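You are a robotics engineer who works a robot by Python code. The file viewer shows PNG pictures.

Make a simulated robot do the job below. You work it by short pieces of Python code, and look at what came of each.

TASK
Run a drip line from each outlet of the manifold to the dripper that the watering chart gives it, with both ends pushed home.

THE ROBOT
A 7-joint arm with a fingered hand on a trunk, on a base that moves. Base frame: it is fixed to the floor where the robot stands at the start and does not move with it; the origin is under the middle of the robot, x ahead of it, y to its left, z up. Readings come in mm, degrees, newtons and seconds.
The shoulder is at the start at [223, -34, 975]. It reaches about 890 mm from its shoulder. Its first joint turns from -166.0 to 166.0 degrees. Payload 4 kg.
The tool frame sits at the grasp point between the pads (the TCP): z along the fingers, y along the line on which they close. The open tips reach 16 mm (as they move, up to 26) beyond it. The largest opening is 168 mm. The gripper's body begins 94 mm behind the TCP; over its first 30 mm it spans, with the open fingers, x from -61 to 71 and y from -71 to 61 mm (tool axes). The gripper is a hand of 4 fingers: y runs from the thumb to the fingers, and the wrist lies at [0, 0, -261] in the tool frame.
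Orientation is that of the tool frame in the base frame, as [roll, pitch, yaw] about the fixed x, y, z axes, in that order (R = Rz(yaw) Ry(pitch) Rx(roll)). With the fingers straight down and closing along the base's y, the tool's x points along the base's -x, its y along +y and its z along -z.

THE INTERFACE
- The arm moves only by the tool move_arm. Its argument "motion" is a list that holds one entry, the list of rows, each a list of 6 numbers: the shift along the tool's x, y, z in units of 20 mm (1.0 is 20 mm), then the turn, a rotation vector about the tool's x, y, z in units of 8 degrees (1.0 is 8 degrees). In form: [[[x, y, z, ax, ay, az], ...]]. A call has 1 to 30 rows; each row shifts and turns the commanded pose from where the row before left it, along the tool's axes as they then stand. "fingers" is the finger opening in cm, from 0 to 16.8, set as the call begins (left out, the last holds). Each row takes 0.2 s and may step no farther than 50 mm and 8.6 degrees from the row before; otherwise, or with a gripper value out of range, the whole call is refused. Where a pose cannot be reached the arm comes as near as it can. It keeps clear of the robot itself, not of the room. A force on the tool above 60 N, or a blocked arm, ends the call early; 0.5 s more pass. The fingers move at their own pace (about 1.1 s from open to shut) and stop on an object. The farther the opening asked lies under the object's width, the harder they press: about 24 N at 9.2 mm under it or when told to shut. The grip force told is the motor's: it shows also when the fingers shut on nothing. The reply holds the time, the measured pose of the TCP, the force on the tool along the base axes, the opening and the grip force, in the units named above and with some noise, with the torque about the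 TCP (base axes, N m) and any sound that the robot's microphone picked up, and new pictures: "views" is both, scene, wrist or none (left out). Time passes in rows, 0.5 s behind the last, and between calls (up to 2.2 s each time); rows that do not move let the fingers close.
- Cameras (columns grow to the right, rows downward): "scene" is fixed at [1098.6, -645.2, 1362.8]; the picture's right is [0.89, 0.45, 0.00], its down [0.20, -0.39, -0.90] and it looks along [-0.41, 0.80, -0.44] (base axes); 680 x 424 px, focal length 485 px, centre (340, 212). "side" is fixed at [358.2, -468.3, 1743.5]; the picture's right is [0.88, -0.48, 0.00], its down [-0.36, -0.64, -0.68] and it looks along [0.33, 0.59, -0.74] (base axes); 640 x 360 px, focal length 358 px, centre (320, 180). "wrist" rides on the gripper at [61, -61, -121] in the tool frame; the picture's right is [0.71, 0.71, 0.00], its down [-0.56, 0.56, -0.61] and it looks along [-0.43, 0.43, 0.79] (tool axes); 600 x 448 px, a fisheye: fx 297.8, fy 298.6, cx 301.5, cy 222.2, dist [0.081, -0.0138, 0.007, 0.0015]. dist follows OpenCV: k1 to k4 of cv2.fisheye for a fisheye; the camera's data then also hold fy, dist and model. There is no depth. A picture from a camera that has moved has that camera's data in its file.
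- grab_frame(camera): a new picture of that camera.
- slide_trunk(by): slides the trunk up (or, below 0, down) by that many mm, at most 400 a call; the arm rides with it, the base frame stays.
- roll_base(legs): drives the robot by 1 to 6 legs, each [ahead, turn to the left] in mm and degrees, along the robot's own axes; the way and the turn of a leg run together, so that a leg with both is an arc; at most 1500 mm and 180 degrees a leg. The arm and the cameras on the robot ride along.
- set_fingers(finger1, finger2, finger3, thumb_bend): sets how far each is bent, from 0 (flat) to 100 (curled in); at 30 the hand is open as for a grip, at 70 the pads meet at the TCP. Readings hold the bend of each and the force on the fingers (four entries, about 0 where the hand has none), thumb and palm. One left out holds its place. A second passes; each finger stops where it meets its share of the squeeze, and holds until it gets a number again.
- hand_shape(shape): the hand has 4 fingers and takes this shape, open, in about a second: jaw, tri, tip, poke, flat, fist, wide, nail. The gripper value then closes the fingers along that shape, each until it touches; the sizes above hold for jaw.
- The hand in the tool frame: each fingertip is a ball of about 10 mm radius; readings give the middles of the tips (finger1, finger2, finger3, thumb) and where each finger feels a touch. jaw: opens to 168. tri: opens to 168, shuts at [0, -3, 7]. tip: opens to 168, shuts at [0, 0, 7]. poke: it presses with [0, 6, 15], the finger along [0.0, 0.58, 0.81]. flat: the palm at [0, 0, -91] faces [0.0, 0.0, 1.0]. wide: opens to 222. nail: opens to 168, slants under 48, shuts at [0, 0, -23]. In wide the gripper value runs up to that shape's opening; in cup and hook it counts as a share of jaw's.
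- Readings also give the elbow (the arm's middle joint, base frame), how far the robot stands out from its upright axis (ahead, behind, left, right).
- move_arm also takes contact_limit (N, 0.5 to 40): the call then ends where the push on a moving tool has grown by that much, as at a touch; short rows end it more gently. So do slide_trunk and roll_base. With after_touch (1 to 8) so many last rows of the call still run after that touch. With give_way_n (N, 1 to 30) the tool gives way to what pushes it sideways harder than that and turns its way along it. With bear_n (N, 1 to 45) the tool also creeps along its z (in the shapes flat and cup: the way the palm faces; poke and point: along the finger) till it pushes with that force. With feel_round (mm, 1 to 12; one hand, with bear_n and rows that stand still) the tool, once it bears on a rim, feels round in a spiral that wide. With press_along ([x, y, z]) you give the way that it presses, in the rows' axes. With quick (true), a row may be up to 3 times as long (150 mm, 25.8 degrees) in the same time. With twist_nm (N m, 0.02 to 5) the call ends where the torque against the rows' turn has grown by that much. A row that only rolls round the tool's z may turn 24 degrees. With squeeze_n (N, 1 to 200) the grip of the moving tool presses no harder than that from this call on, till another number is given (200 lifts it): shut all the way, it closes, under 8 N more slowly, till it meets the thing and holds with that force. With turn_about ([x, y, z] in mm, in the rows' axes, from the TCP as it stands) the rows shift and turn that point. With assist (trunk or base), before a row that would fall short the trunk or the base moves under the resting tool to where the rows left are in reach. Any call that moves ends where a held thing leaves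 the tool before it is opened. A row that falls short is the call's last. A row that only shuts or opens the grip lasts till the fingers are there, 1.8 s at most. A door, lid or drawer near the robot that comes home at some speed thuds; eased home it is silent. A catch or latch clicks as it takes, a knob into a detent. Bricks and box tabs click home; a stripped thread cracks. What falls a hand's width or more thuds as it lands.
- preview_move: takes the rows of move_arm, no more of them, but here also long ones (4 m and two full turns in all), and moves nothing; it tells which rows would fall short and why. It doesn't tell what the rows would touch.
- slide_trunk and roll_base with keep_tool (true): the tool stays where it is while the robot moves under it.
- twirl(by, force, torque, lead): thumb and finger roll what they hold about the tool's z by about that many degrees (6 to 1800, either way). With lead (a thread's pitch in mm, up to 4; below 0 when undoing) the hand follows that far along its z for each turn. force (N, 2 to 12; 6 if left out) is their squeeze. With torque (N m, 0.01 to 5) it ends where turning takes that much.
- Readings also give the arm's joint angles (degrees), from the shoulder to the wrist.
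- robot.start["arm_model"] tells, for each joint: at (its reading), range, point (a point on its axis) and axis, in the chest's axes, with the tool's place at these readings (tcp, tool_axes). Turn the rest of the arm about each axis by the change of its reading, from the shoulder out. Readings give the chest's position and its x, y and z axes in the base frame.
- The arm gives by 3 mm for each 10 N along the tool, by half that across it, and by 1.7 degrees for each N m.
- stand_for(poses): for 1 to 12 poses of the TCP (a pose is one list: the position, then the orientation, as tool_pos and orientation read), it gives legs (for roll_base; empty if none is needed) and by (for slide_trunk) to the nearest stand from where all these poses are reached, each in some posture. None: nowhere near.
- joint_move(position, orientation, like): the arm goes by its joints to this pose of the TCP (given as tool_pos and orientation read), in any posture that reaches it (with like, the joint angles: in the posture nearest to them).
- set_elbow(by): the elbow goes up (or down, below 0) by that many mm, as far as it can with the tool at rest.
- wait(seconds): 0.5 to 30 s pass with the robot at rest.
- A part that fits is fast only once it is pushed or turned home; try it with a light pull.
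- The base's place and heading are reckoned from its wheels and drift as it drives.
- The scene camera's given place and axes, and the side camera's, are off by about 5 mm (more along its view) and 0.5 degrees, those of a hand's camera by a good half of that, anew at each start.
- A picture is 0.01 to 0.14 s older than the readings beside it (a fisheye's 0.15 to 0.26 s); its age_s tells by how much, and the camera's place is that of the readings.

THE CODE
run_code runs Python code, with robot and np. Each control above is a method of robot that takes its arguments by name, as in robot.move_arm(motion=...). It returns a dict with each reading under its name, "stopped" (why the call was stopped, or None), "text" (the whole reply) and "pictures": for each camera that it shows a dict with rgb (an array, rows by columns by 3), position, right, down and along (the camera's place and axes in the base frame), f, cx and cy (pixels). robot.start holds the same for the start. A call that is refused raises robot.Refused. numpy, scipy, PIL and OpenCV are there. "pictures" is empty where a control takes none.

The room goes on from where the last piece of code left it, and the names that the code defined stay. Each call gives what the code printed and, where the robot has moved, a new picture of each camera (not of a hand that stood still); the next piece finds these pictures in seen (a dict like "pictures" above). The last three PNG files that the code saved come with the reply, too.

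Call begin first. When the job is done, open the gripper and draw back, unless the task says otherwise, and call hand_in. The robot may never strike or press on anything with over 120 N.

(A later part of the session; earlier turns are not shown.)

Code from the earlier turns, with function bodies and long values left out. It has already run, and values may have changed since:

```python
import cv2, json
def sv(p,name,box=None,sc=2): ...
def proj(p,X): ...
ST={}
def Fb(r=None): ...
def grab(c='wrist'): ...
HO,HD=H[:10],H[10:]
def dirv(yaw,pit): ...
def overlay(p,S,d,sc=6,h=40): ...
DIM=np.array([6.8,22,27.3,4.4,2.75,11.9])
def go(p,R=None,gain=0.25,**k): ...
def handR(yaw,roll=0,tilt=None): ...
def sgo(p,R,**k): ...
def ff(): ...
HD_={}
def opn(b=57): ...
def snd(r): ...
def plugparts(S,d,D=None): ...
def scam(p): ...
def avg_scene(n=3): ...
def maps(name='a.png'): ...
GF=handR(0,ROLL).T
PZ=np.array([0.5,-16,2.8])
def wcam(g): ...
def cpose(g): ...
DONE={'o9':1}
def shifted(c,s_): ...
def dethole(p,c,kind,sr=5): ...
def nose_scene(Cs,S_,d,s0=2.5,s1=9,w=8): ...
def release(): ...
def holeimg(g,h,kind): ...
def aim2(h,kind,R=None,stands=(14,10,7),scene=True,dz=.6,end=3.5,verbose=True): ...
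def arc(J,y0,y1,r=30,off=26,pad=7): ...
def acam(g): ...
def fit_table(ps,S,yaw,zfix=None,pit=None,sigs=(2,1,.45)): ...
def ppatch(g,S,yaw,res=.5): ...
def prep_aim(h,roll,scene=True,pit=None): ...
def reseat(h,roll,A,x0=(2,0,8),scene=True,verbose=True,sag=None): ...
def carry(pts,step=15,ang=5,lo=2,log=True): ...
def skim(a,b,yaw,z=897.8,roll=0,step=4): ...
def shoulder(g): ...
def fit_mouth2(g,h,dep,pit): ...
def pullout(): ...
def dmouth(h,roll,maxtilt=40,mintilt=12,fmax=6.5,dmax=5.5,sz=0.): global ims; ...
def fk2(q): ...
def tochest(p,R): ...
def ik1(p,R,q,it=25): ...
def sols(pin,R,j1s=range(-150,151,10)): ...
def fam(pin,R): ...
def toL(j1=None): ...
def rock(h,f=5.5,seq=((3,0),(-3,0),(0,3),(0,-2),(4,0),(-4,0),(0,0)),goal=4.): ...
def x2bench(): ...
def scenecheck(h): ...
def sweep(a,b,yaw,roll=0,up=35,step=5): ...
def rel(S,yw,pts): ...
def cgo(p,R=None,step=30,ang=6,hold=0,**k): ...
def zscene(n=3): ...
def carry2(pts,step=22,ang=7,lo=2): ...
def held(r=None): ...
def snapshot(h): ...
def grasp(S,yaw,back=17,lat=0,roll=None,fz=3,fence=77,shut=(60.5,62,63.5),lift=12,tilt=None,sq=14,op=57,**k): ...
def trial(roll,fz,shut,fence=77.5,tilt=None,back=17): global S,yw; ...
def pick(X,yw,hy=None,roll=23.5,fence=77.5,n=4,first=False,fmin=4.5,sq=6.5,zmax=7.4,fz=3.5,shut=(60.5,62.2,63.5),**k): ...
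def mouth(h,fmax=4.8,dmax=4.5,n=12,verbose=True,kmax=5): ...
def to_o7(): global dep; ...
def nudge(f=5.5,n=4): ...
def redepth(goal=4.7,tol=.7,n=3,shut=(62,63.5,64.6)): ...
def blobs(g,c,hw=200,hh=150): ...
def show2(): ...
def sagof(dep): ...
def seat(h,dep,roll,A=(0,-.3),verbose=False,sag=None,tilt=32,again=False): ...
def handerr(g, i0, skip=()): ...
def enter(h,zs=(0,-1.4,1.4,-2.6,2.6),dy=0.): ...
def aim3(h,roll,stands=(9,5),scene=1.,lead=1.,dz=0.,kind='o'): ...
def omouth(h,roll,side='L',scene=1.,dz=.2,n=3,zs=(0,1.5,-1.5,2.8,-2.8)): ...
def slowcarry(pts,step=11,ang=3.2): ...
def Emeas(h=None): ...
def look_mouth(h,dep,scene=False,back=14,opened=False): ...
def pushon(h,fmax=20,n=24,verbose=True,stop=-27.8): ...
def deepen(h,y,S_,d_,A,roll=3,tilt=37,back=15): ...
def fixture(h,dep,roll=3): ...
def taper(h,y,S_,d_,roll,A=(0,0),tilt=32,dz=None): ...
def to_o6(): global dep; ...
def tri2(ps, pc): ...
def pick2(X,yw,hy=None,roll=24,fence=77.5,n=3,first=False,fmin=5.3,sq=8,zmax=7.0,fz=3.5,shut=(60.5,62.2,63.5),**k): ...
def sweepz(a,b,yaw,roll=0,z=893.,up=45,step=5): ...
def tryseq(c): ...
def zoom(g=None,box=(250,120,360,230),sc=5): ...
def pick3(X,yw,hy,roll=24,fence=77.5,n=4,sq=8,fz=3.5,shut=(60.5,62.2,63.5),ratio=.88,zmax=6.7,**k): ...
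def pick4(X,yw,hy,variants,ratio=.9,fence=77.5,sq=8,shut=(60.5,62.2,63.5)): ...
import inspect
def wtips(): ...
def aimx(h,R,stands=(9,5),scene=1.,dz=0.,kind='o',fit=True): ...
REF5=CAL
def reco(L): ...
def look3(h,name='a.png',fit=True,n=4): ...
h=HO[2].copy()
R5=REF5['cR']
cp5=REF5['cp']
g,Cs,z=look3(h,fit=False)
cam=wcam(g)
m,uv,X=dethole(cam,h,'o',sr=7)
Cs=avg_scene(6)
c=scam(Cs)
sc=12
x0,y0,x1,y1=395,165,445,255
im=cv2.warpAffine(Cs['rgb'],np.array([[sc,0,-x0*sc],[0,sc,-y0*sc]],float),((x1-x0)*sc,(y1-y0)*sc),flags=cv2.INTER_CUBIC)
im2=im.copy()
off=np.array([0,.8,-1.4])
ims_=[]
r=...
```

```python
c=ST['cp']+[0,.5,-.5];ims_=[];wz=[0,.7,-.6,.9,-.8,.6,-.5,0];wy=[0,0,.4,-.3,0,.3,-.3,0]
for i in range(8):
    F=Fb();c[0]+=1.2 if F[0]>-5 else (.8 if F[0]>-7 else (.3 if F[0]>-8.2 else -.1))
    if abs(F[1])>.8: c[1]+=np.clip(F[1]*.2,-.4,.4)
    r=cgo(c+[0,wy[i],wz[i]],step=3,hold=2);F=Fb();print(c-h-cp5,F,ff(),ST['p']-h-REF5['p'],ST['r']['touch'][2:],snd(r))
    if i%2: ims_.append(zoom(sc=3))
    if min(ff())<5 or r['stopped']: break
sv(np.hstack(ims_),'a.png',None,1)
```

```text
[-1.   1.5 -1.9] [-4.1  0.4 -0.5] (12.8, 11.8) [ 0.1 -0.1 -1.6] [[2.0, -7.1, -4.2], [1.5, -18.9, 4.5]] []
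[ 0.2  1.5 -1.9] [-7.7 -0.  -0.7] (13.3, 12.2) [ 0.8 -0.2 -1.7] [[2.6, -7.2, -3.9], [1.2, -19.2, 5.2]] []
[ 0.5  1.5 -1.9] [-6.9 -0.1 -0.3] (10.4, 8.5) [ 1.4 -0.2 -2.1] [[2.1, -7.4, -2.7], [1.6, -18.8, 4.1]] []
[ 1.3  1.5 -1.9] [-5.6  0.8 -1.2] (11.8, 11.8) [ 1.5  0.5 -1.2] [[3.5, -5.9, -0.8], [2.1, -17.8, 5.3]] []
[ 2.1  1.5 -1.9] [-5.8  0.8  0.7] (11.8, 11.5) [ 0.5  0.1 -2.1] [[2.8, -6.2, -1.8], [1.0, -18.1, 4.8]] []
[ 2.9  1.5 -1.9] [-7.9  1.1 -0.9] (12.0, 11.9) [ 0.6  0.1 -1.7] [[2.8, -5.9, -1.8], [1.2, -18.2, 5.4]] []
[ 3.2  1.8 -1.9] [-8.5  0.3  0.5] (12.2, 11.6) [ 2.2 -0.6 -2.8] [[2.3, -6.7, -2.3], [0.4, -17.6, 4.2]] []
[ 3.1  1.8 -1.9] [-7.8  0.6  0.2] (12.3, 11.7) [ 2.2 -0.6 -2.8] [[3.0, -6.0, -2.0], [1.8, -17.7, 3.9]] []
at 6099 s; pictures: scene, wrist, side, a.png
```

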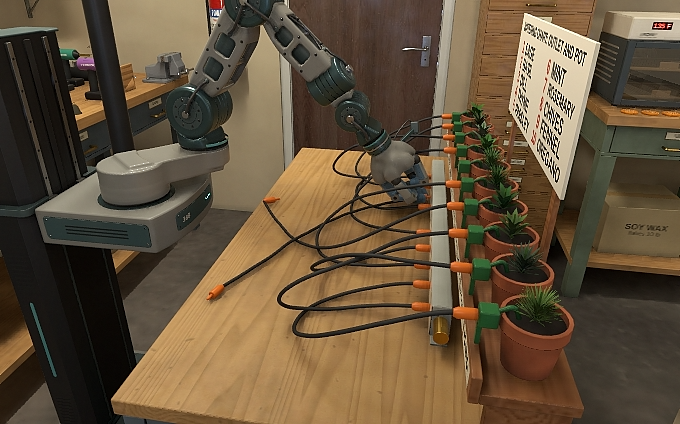

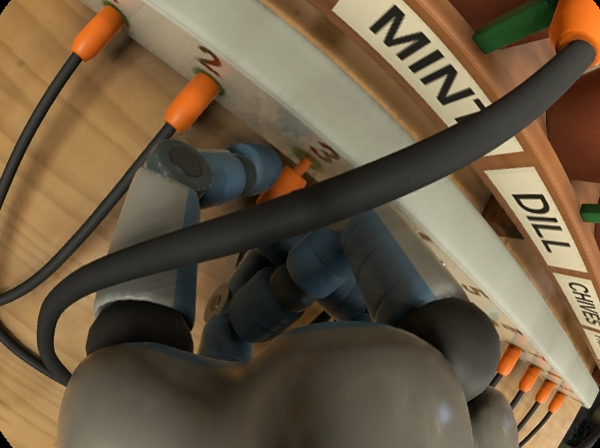

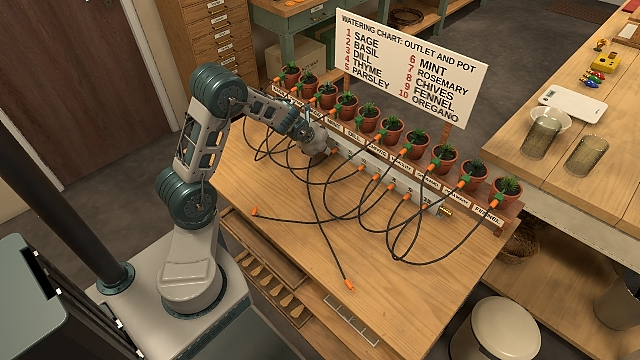

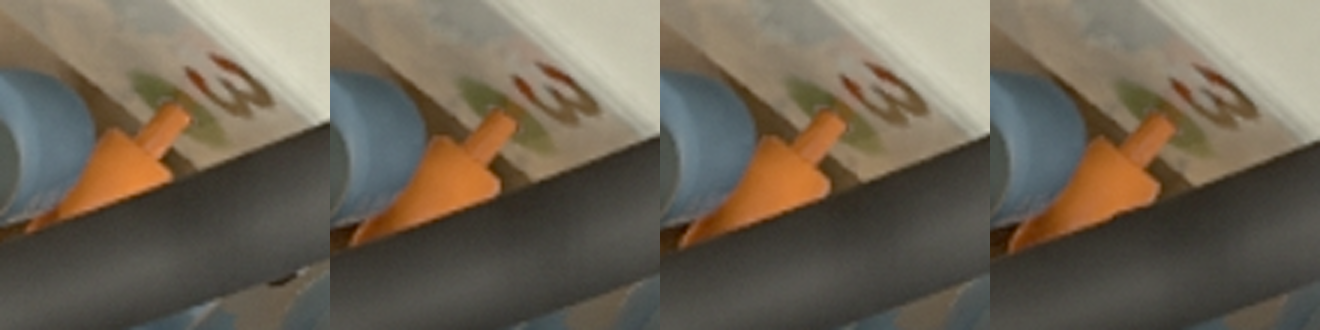

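```python
g=grab();c=wcam(g);ims_=[]
m,uv,X=dethole(c,h,'o');print(m,uv-proj(c,h))
for dep in (4,5,6):
    d=dirv(-3,4);ims_.append(overlay(c,h+(dep-DIM[5])*d,d,8,25))
sv(np.hstack(ims_),'a.png',None,1)
```

```text
0.66 [-0.7 -0.3]
at 6099 s; pictures: a.png
```

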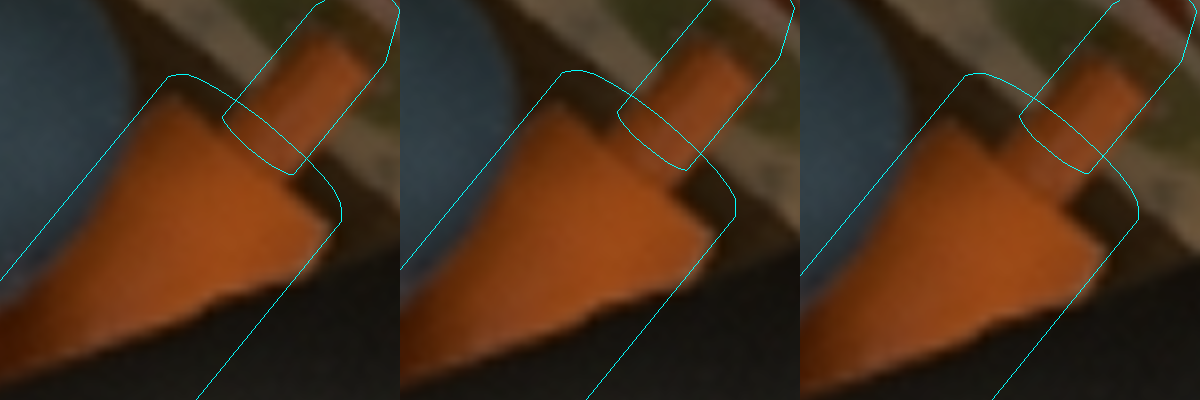

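```python
def ctr(): return ST['p']+ST['R']@GF@HD_['x'][:3]
c=ST['cp']+[-1.2,0,0];ims_=[]
for i in range(4):
    c[2]+=1.;r=cgo(c,step=3,hold=3);F=Fb();print(c-h-cp5,F,ff(),'ctr',ctr()-h,ST['r']['touch'][2:],snd(r))
    ims_.append(zoom(sc=3))
    if F[0]>-3.5: c[0]+=.7
    if min(ff())<5 or r['stopped']: break
sv(np.hstack(ims_),'a.png',None,1)
```

```text
[ 1.9  1.8 -0.9] [-6.3  0.2 -1.4] (12.5, 11.9) ctr [-21.    1.3  -3.2] [[2.7, -6.2, -1.2], [0.2, -18.1, 4.1]] []
[1.9 1.8 0.1] [-5.3  0.8 -2.2] (11.8, 12.4) ctr [-21.6   2.6  -1.2] [[3.2, -5.3, -1.5], [0.0, -18.4, 4.8]] []
[1.9 1.8 1.1] [-5.1  0.1 -2.5] (11.9, 11.8) ctr [-21.2   2.3  -1.8] [[4.4, -6.0, 1.3], [1.1, -18.4, 5.3]] []
[1.9 1.8 2.1] [-4.8  0.8 -2.9] (11.9, 12.1) ctr [-21.2   2.2  -1.4] [[3.3, -6.1, 1.3], [1.3, -18.6, 5.3]] []
at 6102 s; pictures: scene, wrist, side, a.png
```

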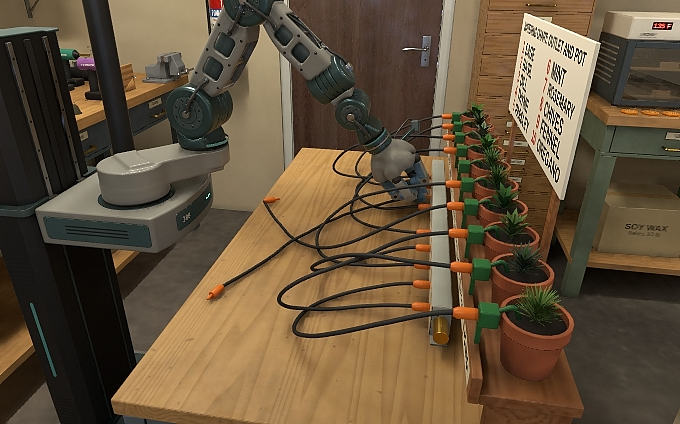

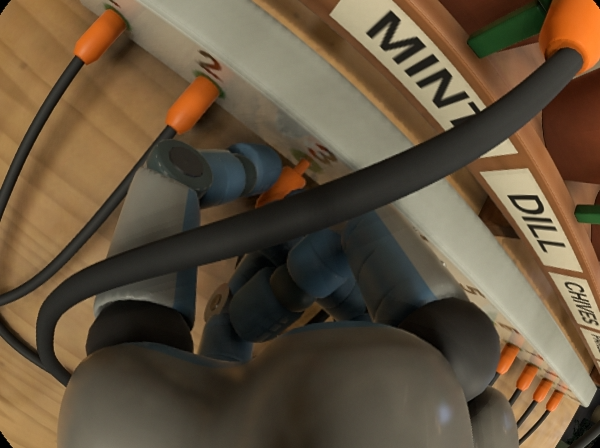

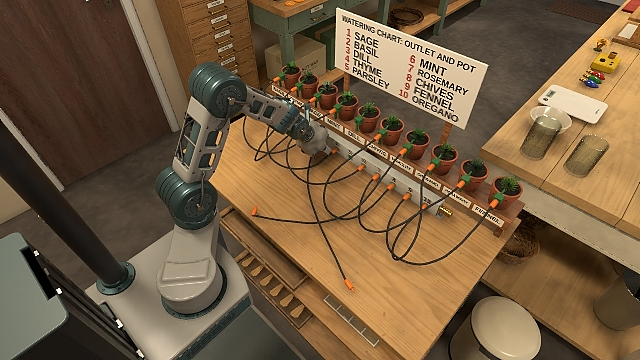

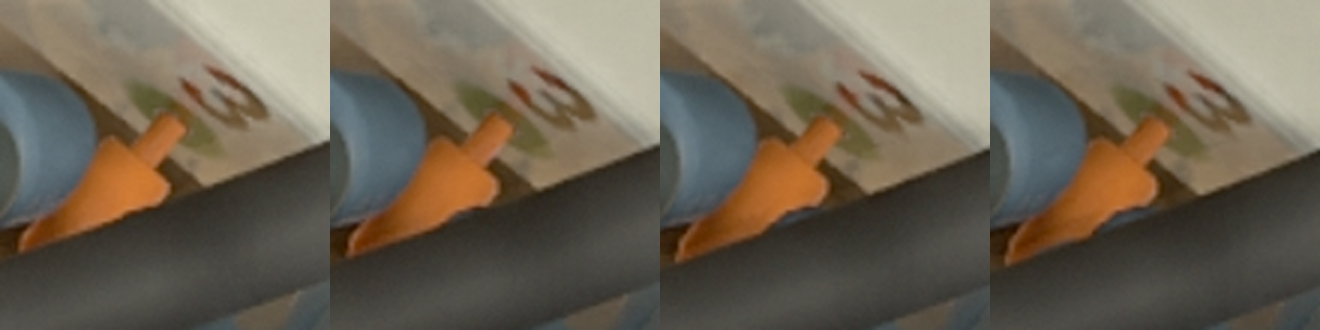

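```python
c=ST['cp']+[0,0,-.5];ims_=[]
for i in range(3):
    F=Fb();c[0]+=.9 if F[0]>-6.3 else .2;r=cgo(c+[0,(0,.4,-.3)[i],0],step=3,hold=3);F=Fb();print(c-h-cp5,F,ff(),'ctr',ctr()-h,ST['r']['touch'][2:],snd(r))
    ims_.append(zoom(sc=3))
    if min(ff())<5 or r['stopped']: break
sv(np.hstack(ims_),'b.png',None,1)
g=grab();c_=wcam(g);ims_=[];m,uv,X=dethole(c_,h,'o');print(m,uv-proj(c_,h));c_=shifted(c_,uv-proj(c_,h)) if m>.5 else c_
for dep in (4,5,6):
    d=dirv(-3,4);ims_.append(overlay(c_,h+(dep-DIM[5])*d,d,8,25))
sv(np.hstack(ims_),'a.png',None,1)
```

```text
[2.8 1.8 1.6] [-5.   0.8 -3.2] (11.8, 12.3) ctr [-21.2   2.2  -1.4] [[4.1, -6.0, 0.9], [0.7, -17.7, 4.6]] []
[3.7 1.8 1.6] [-5.4 -0.5 -1.8] (12.5, 12.0) ctr [-20.3   2.8   0.4] [[3.0, -6.1, 0.9], [0.1, -18.3, 4.9]] []
[4.6 1.8 1.6] [-6.5  0.5 -2.9] (12.6, 12.3) ctr [-20.    2.7   0.7] [[3.7, -5.5, 0.7], [1.1, -17.2, 5.0]] []
0.65 [-1.2 -1.8]
at 6105 s; pictures: scene, wrist, side, b.png, a.png
```

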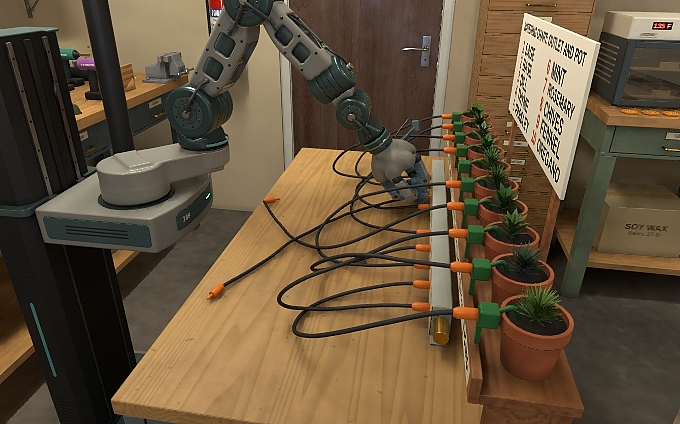

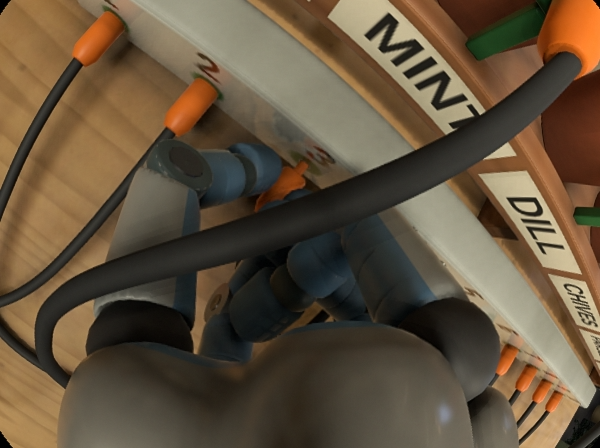

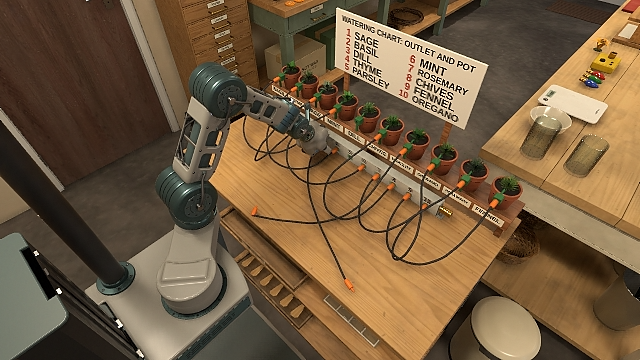

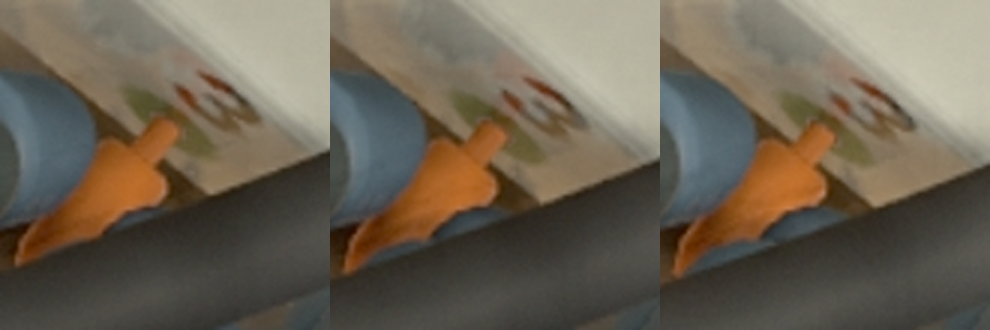

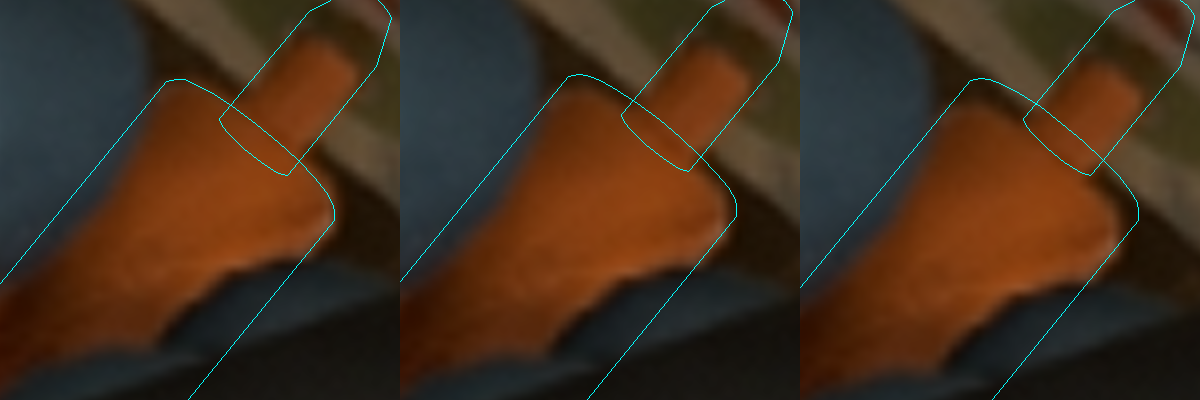

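```python
c=ST['cp']+[0,0,-.4];ims_=[]
for i in range(4):
    F=Fb();c[0]+=.9 if F[0]>-7 else .2;r=cgo(c+[0,(.3,-.3,.3,0)[i],(0,.4,-.4,0)[i]],step=3,hold=3);F=Fb();print(c-h-cp5,F,ff(),'ctr',ctr()-h,ST['r']['touch'][2:],snd(r))
    ims_.append(zoom(sc=3))
    if min(ff())<5 or r['stopped']: break
sv(np.hstack(ims_),'b.png',None,1)
g=grab();c_=wcam(g);ims_=[];m,uv,X=dethole(c_,h,'o');print(m,uv-proj(c_,h))
for dep in (5,6,7):
    d=dirv(-3,3);ims_.append(overlay(c_,h+(dep-DIM[5])*d,d,8,25))
sv(np.hstack(ims_),'a.png',None,1)
```

```text
[5.5 1.5 1.2] [-9.2  0.5 -1.6] (12.4, 12.1) ctr [-19.9   2.6   0.5] [[4.2, -6.2, 1.4], [1.6, -18.7, 5.0]] []
[5.7 1.5 1.2] [-9.   0.7 -1.7] (12.3, 12.0) ctr [-19.9   2.6   0.6] [[3.9, -5.6, 0.6], [0.5, -17.5, 5.0]] []
[5.9 1.5 1.2] [-10.    0.   -0.2] (12.2, 11.7) ctr [-20.2   2.2  -1.5] [[4.2, -6.3, 0.8], [0.8, -18.3, 5.4]] []
[6.1 1.5 1.2] [-9.5  0.2 -0.1] (12.2, 11.7) ctr [-20.1   2.2  -1.5] [[2.4, -6.1, 0.0], [1.1, -18.4, 4.2]] []
0.63 [-2.3 -0.5]
at 6108 s; pictures: scene, wrist, side, b.png, a.png
```

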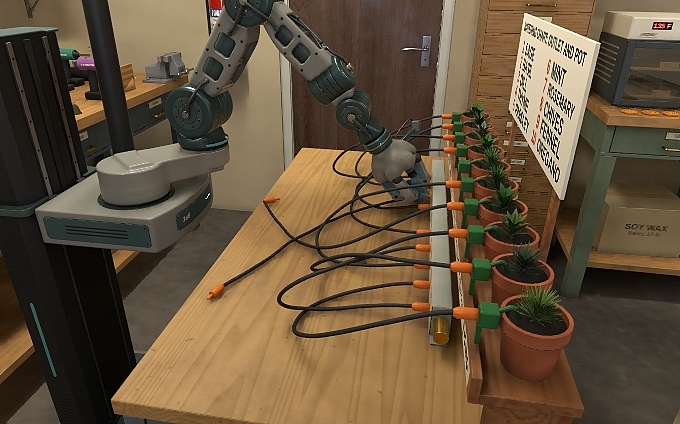

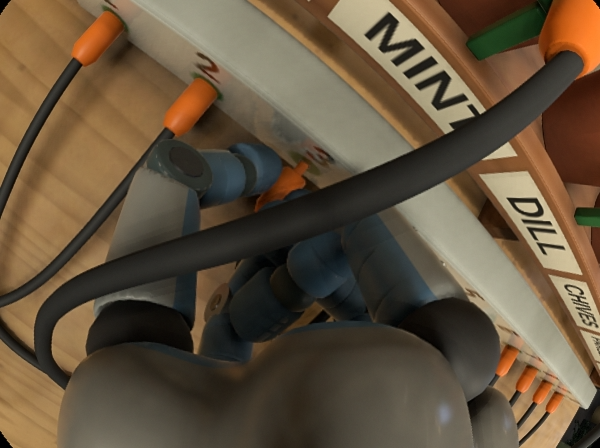

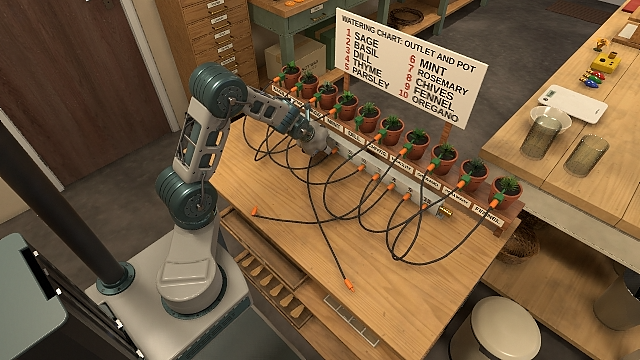

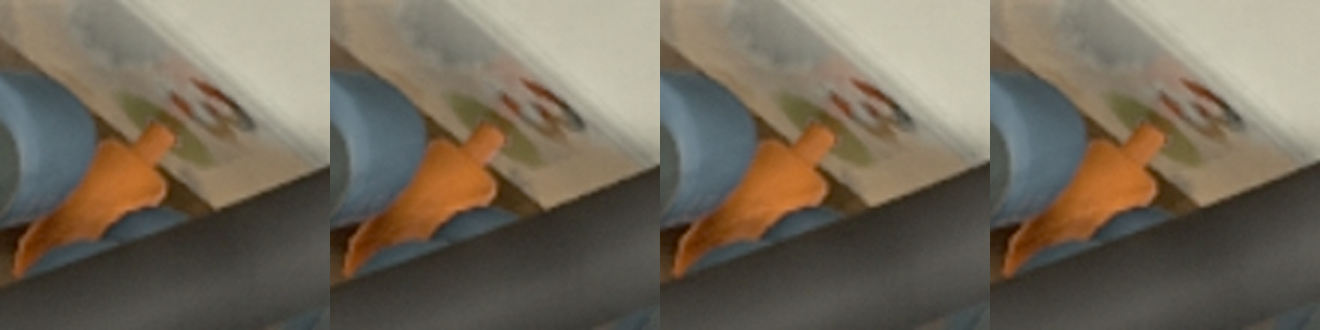

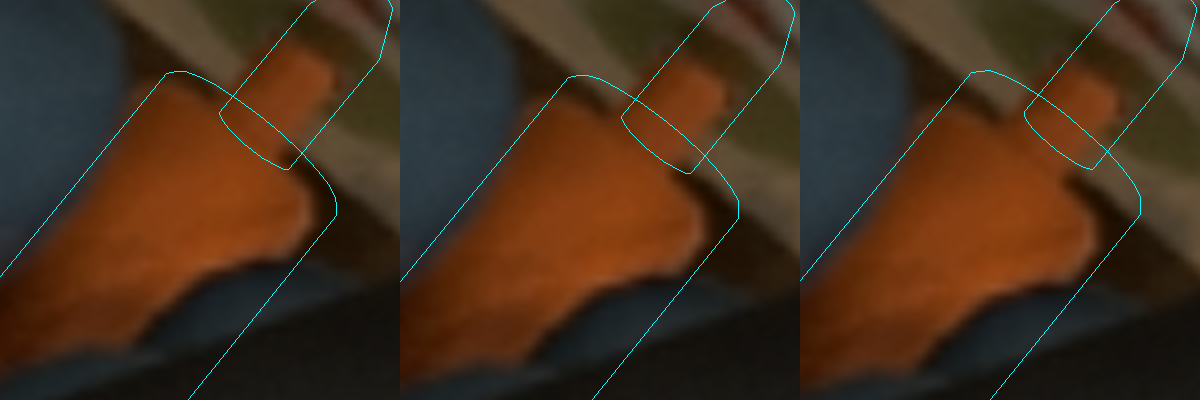

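```python
F=Fb();cgo(ST['cp']+[F[0]*.3,0,0],hold=2);print(Fb());opn(57);cgo(ST['cp']+ST['cR']@[0,2,0],hold=2);print(Fb(),ff())
ST['E']=np.array([.5,.2,.5]);Es=[]
for s_ in (.5,-.5):
    cgo(ST['cp']+[0,0,s_],hold=1);Es.append(ST['p']-ST['cp'])
g=grab();Es.append(cpose(g)[0]-ST['cp']);print(Es)
y,S_,d_,ims=fit_mouth2(g,h,5.4,2.);print(y);sv(np.hstack([ims[0],cv2.resize(zoom(g),ims[0].shape[:2])]),'a.png',None,1)
```

```text
[-5.4  1.  -1.3]
[-0.9 -0.1  0.5] (0.0, 0.0)
[array([ 0.3,  1.2, -0.1]), array([0.3, 1.1, 0.4]), array([0.1, 0.2, 0.6])]
[ 4.7 -2.   2.  -1.3 -1.2]
at 6114 s; pictures: scene, wrist, side, a.png
```

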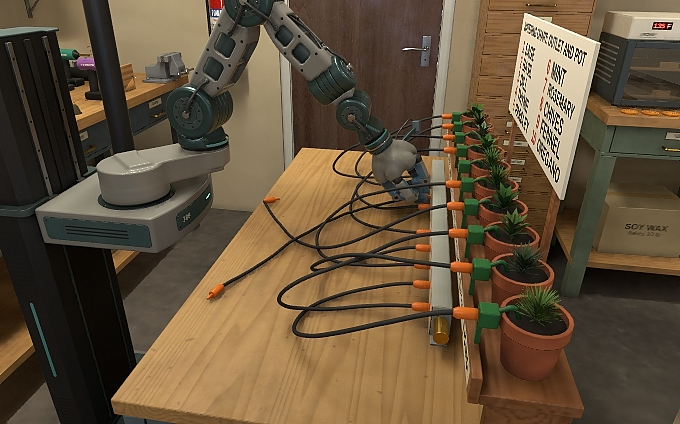

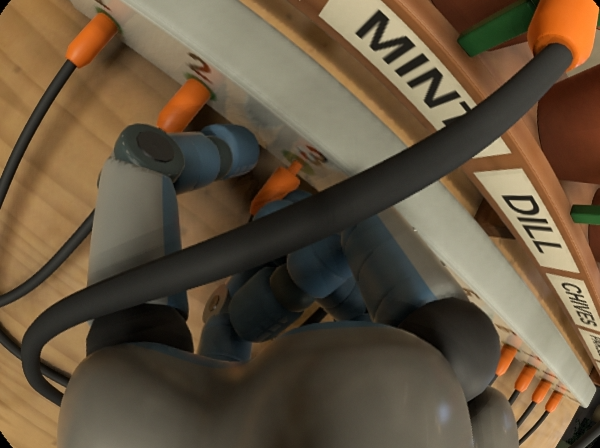

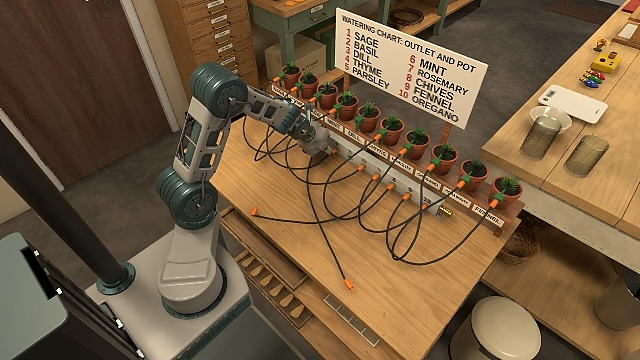

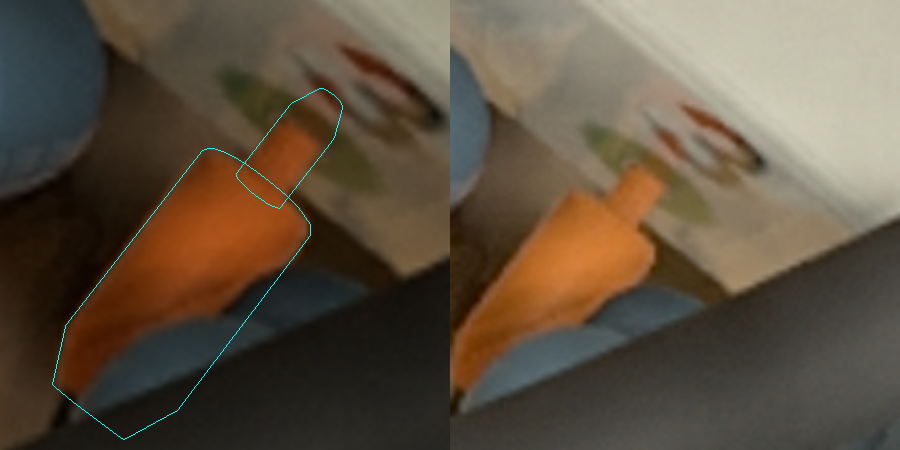

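```python
ST['E']=np.array([.3,.4,.5]);y=np.array([5.2,-2.,1.8]);d_=dirv(y[1],y[2]);S_=h+(y[0]-DIM[5])*d_
r=cgo(ST['cp']+[-14,0,0]+ST['cR']@[0,1,-2],step=5)
ok=taper(h,y,S_,d_,8,(0,-.3),32);print(ok)
sv(zoom(),'a.png',None,1)
```

```text
gripped dz -1.2 [-3.7 -1.2 -0.2] (13.0, 8.4) [  4.7  -4.9   6.8   4.3 -13.7   8.1] tz 0.9378107880187909
  gripped dz -2.3 [-1.8  0.3 -0.4] (6.1, 8.0) [  5.4  -5.   -2.6   4.8 -12.9   3.9] tz 4.098089737189642
  level 4.3 [-2.9  1.   0.1] (5.3, 8.7) [[5.7, -4.9, -1.8], [4.6, -11.5, 4.8]]
True
at 6135 s; pictures: scene, wrist, side, a.png
```

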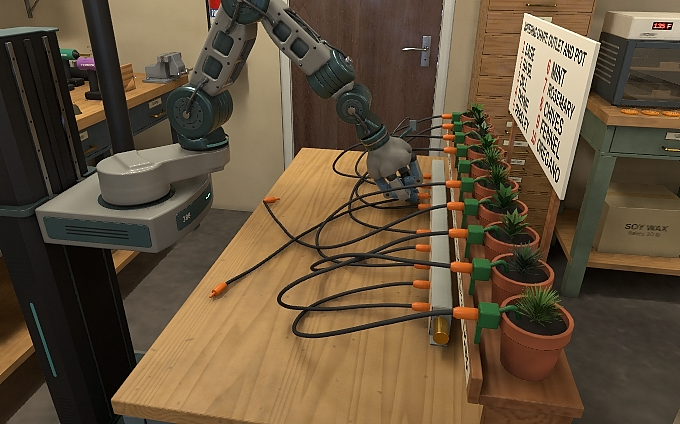

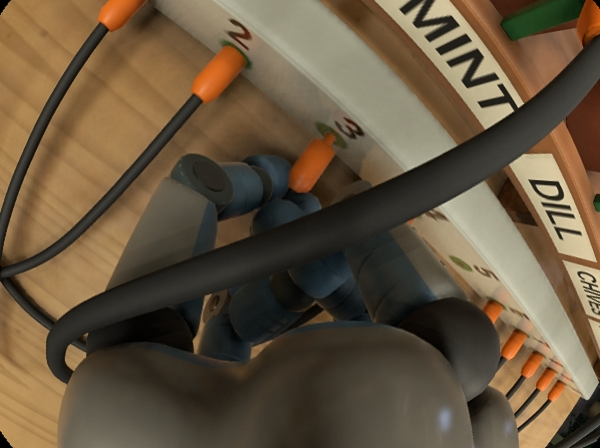

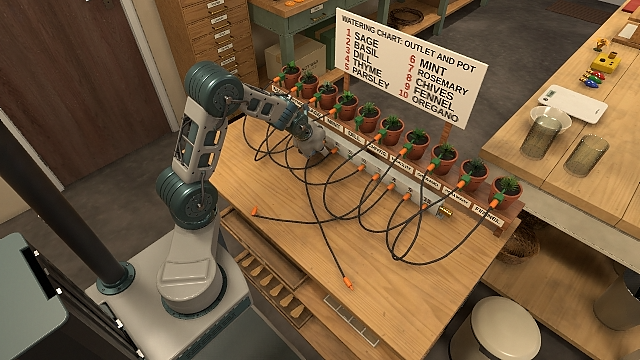

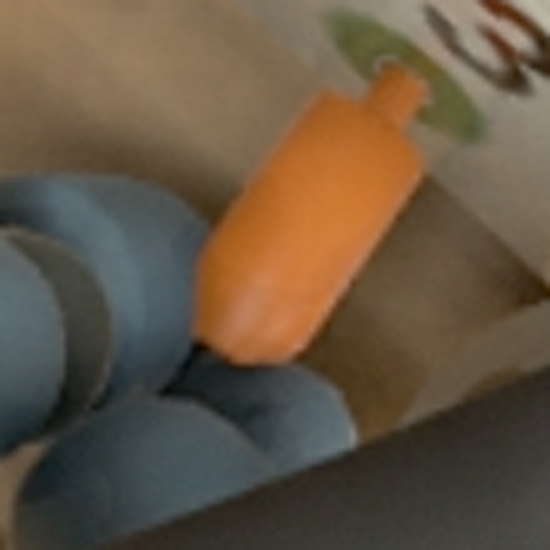

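```python
L=pushon(h,fmax=21,verbose=True);g=grab();sv(np.hstack([overlay(wcam(g),h,dirv(0,0),6,45),cv2.resize(zoom(g),(540,540))]),'a.png',None,1)
```

```text
[-37.1  -0.7  -5.1] F [-5.3 -0.1  0.1] (5.0, 6.6) [ 5.1 -9.1  0.1] []
   [-37.3   1.6  -5.6] F [-7.3 -0.  -0.2] (6.4, 8.6) [ 5.5 -8.8  1.1] []
   [-37.4   0.5  -5.5] F [-9.5 -0.2 -0. ] (8.0, 9.9) [ 5.7 -9.1  1.9] []
   [-35.2  -0.2  -6.4] F [-12.1   0.3  -0.2] (6.9, 8.9) [ 4.8 -9.5 -0.2] []
   [-32.   -0.   -7.4] F [-10.5   0.3   0.1] (8.7, 10.0) [ 5.4 -9.2 -0.6] []
   [-31.6   1.4  -5.4] F [-13.   -0.9   0.1] (8.5, 8.8) [ 4.8 -9.4  1.3] []
   [-31.4   1.3  -5.6] F [-16.4  -0.1  -0.7] (11.0, 11.9) [ 5.5 -9.6  0.6] []
   [-31.8   0.4  -6.2] F [-19.9   1.1   1.7] (10.3, 12.2) [ 5.2 -9.6  0.5] []
   [-28.6   0.3  -6.5] F [-18.6  -0.1   0.1] (12.0, 12.2) [  5.4 -10.3  -1.5] []
   [-28.2   0.7  -6.2] F [-20.8  -1.7  -0. ] (13.0, 13.1) [  5.5 -10.3  -0.3] []
   [-28.4   0.5  -6.1] F [-19.5  -0.4  -1.3] (13.7, 15.0) [ 6.  -9.9 -0.6] []
   [-28.2   0.4  -6.3] F [-20.1   1.2  -0.3] (12.7, 14.7) [  5.4 -10.   -0.3] []
   [-28.2   0.5  -6.6] F [-21.3  -1.2   1.2] (13.9, 14.6) [  5.7 -10.1  -0.8] []
  end: at [-28.2   0.5  -6.3] F [-20.4  -0.5  -0.1] steps 13 from -37.1 touch [[6.2, -6.5, -3.1], [5.2, -13.7, 1.6]] (13.9, 14.6)
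at 6146 s; pictures: scene, wrist, side, a.png
```

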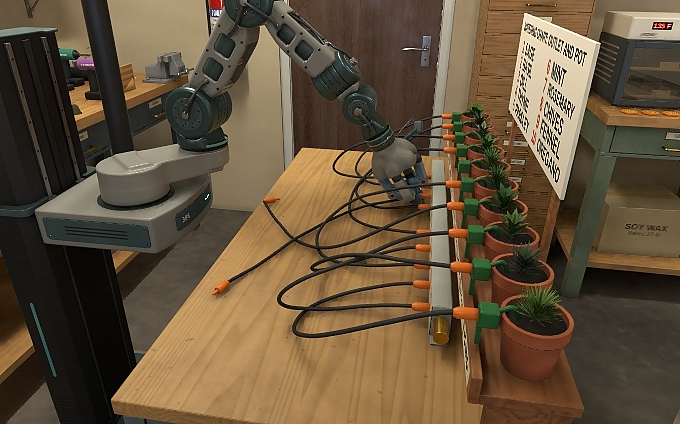

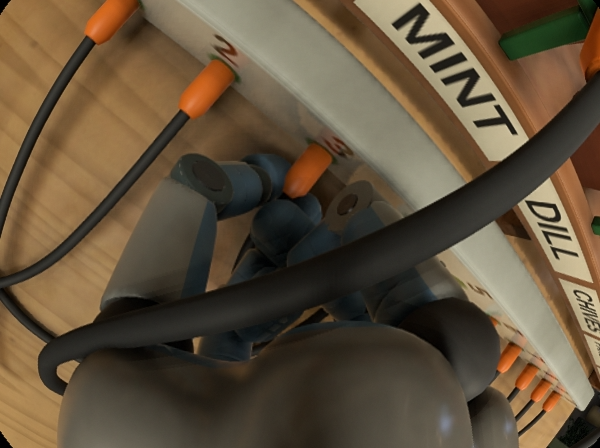

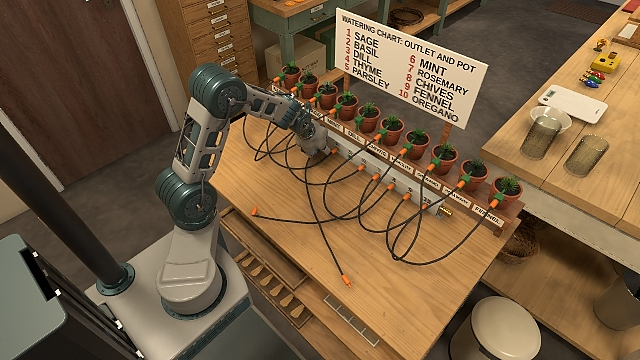

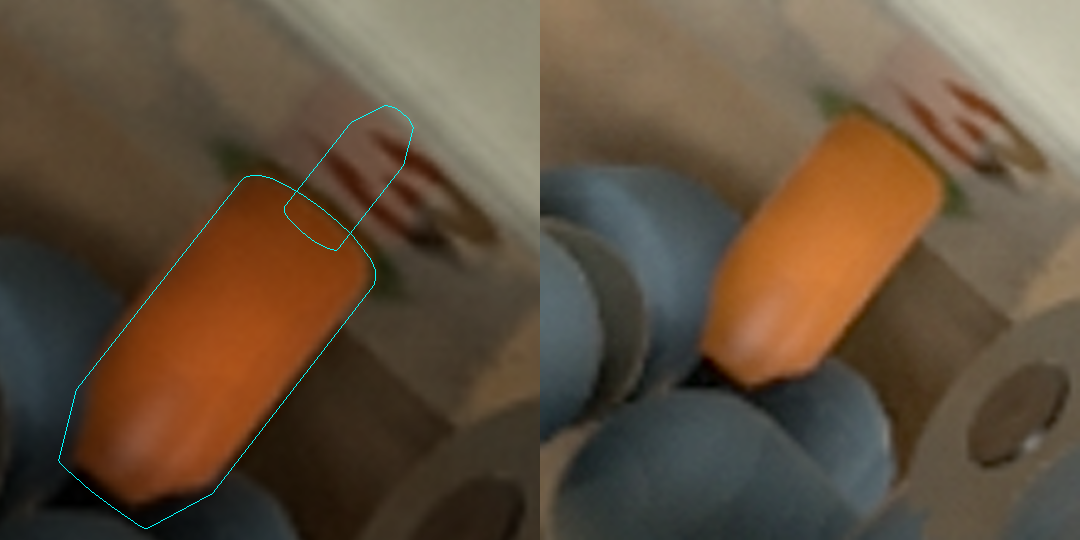

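```python
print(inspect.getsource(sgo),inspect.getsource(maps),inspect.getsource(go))
DONE['o3']=True if isinstance(DONE,dict) else None
release()
def free(pts,step=12,ang=4):
    for q in pts:
        R=handR(q[1],q[2],q[3] if len(q)>3 else None);r=cgo(np.array(q[0],float)-R@PZ,R,step=step,ang=ang);print('  f',q[0],Fb(),ST['r']['finger forces'],r['stopped'])
        if r['stopped']: raise Exception('stopped')
print(ST['p']+ST['R']@PZ)
free([([836,104,930],0,9,32),([828,72,932],0,10,30),([822,36,938],0,10,30)])
```

```text
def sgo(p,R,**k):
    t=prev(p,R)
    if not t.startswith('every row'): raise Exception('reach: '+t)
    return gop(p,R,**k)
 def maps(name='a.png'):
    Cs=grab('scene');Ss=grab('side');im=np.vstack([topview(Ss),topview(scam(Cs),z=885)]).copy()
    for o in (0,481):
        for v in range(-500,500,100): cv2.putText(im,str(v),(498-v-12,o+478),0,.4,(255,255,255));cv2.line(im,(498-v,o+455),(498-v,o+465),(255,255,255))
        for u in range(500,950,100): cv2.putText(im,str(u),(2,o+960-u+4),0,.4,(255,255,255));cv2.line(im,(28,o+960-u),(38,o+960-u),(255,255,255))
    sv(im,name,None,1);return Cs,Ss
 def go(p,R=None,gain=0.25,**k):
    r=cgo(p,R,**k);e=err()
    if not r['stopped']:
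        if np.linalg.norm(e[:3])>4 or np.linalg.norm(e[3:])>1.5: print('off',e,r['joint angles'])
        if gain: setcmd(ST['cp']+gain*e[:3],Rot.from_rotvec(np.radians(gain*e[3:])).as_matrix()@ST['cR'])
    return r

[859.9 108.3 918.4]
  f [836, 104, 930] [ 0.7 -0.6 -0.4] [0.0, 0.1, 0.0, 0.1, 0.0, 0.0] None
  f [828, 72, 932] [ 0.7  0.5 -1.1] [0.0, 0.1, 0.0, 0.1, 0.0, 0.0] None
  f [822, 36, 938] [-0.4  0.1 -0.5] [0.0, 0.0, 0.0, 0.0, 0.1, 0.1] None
at 6154 s; pictures: scene, wrist, side
```

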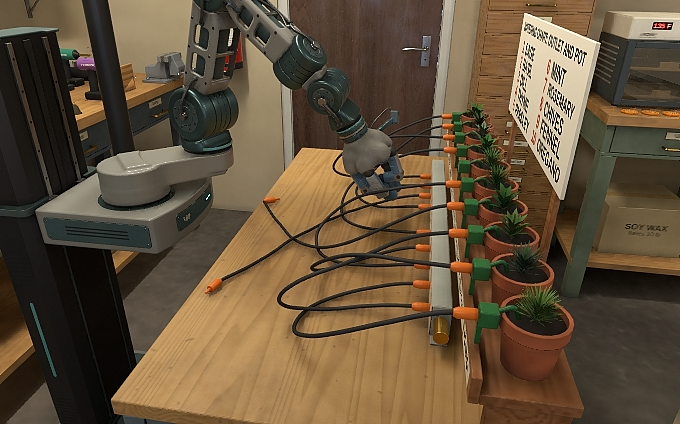

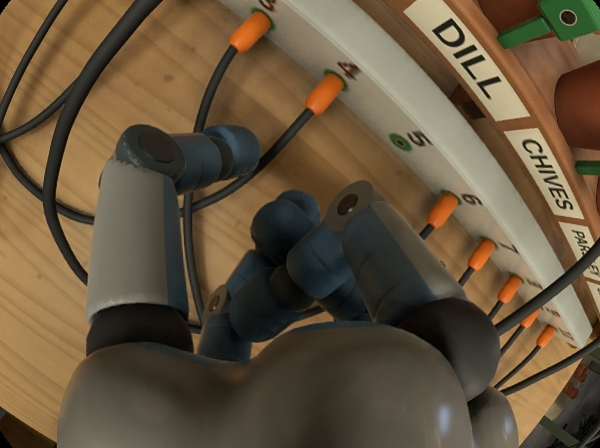

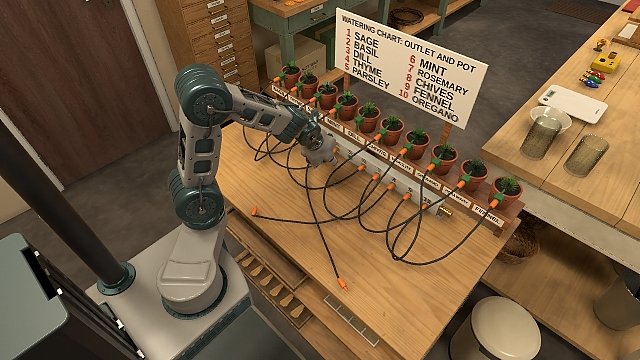

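```python
free([([815,30,1000],0,10,28),([790,30,1080],5,12,28)],step=20)
sgo([740,100,1130],handR(10,15)); sgo([760,420,1130],handR(10,15)); Cs,Ss=maps('a.png')
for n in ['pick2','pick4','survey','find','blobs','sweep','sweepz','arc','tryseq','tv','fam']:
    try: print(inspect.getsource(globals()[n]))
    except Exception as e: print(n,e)
```

```text
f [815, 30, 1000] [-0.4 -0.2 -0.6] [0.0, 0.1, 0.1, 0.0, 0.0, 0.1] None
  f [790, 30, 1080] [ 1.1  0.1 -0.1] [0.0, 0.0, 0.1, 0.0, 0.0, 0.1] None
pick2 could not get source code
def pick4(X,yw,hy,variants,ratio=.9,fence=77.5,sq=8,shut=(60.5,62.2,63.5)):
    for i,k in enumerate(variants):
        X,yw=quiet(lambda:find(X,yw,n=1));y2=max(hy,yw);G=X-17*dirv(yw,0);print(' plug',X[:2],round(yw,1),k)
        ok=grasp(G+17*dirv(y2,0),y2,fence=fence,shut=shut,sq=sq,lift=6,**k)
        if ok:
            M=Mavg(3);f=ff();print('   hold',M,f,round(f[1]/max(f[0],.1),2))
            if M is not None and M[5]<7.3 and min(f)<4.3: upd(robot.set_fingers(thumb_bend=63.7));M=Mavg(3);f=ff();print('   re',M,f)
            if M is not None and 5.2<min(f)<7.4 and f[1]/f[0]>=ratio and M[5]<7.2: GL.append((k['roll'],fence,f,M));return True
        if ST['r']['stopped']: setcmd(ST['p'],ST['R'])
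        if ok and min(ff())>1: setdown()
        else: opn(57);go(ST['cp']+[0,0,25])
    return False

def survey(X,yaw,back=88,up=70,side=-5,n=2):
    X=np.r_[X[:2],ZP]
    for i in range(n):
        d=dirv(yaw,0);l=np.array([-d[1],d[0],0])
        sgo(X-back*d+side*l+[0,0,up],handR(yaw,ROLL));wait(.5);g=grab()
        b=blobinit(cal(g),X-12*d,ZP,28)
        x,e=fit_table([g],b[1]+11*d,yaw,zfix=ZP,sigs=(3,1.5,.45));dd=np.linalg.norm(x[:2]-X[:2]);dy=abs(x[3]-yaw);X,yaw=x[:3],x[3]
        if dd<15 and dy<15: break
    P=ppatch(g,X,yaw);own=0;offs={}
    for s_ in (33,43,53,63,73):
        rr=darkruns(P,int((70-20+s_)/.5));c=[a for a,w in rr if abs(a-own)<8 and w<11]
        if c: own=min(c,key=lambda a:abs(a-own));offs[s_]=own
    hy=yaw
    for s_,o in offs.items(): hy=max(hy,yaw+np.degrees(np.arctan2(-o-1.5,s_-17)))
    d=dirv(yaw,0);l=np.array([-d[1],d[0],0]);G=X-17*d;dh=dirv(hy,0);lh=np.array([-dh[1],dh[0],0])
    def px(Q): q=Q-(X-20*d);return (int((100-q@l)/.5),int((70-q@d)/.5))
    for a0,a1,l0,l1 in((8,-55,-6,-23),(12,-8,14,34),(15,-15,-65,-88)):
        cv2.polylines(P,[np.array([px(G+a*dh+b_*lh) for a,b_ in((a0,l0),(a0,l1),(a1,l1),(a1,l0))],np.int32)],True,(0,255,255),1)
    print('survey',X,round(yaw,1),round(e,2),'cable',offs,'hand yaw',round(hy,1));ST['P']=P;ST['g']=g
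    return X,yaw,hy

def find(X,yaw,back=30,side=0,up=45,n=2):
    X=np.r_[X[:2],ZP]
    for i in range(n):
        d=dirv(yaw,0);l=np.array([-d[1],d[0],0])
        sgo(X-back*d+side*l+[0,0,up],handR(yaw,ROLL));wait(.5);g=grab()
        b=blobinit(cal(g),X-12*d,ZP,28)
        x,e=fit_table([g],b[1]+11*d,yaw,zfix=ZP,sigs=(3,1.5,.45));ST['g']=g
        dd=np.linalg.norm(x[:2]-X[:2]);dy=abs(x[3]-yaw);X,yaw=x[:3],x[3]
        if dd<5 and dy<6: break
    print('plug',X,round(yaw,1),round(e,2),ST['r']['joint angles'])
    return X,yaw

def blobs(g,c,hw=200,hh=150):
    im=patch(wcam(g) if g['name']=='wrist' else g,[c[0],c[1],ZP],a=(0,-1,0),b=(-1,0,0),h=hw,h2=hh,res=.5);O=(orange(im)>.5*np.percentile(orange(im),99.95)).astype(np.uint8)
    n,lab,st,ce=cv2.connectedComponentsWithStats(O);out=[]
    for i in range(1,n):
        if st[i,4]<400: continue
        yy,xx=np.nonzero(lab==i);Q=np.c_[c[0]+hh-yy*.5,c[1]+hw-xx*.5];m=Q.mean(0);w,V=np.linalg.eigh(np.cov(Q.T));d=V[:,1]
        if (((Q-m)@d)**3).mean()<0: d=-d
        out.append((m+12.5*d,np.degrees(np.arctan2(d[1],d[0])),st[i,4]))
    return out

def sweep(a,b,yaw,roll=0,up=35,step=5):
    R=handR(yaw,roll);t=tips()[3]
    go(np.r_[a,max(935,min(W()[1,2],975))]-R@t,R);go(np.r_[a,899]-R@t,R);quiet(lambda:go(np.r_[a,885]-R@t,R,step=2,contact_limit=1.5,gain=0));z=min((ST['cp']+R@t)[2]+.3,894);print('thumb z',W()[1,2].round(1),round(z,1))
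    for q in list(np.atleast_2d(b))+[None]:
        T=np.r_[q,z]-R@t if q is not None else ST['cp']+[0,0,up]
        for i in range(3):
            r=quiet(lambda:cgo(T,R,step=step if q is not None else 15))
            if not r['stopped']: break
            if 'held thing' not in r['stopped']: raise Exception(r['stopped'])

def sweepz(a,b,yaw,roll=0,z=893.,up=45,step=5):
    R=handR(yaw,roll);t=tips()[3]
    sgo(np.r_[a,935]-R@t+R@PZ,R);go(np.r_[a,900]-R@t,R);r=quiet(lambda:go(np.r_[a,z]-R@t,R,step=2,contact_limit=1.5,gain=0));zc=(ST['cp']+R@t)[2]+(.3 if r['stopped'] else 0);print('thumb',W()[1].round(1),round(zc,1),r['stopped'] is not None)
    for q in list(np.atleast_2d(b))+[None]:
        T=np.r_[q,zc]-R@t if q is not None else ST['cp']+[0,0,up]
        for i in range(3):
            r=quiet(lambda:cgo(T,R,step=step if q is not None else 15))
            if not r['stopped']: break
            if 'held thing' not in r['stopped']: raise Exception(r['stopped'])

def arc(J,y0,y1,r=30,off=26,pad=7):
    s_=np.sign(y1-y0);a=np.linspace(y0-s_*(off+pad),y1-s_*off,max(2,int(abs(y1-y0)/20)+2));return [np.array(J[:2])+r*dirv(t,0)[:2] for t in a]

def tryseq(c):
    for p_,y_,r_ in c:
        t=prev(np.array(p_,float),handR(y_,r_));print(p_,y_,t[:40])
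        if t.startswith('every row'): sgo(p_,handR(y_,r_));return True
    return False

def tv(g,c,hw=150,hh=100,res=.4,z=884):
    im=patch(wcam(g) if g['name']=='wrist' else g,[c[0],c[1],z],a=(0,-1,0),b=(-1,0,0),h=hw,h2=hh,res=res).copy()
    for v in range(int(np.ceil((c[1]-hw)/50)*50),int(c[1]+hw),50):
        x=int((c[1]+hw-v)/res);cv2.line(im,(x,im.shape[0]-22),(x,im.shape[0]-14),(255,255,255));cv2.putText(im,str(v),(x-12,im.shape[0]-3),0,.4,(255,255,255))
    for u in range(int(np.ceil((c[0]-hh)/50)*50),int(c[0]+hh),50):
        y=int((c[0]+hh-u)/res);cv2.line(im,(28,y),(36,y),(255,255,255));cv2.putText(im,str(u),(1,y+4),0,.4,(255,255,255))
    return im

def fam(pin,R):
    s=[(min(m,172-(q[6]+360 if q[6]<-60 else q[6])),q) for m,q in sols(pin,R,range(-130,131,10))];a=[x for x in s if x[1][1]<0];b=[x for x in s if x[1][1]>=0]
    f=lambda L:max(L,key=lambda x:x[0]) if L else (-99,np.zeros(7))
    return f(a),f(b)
at 6161 s; pictures: scene, wrist, side, a.png
```

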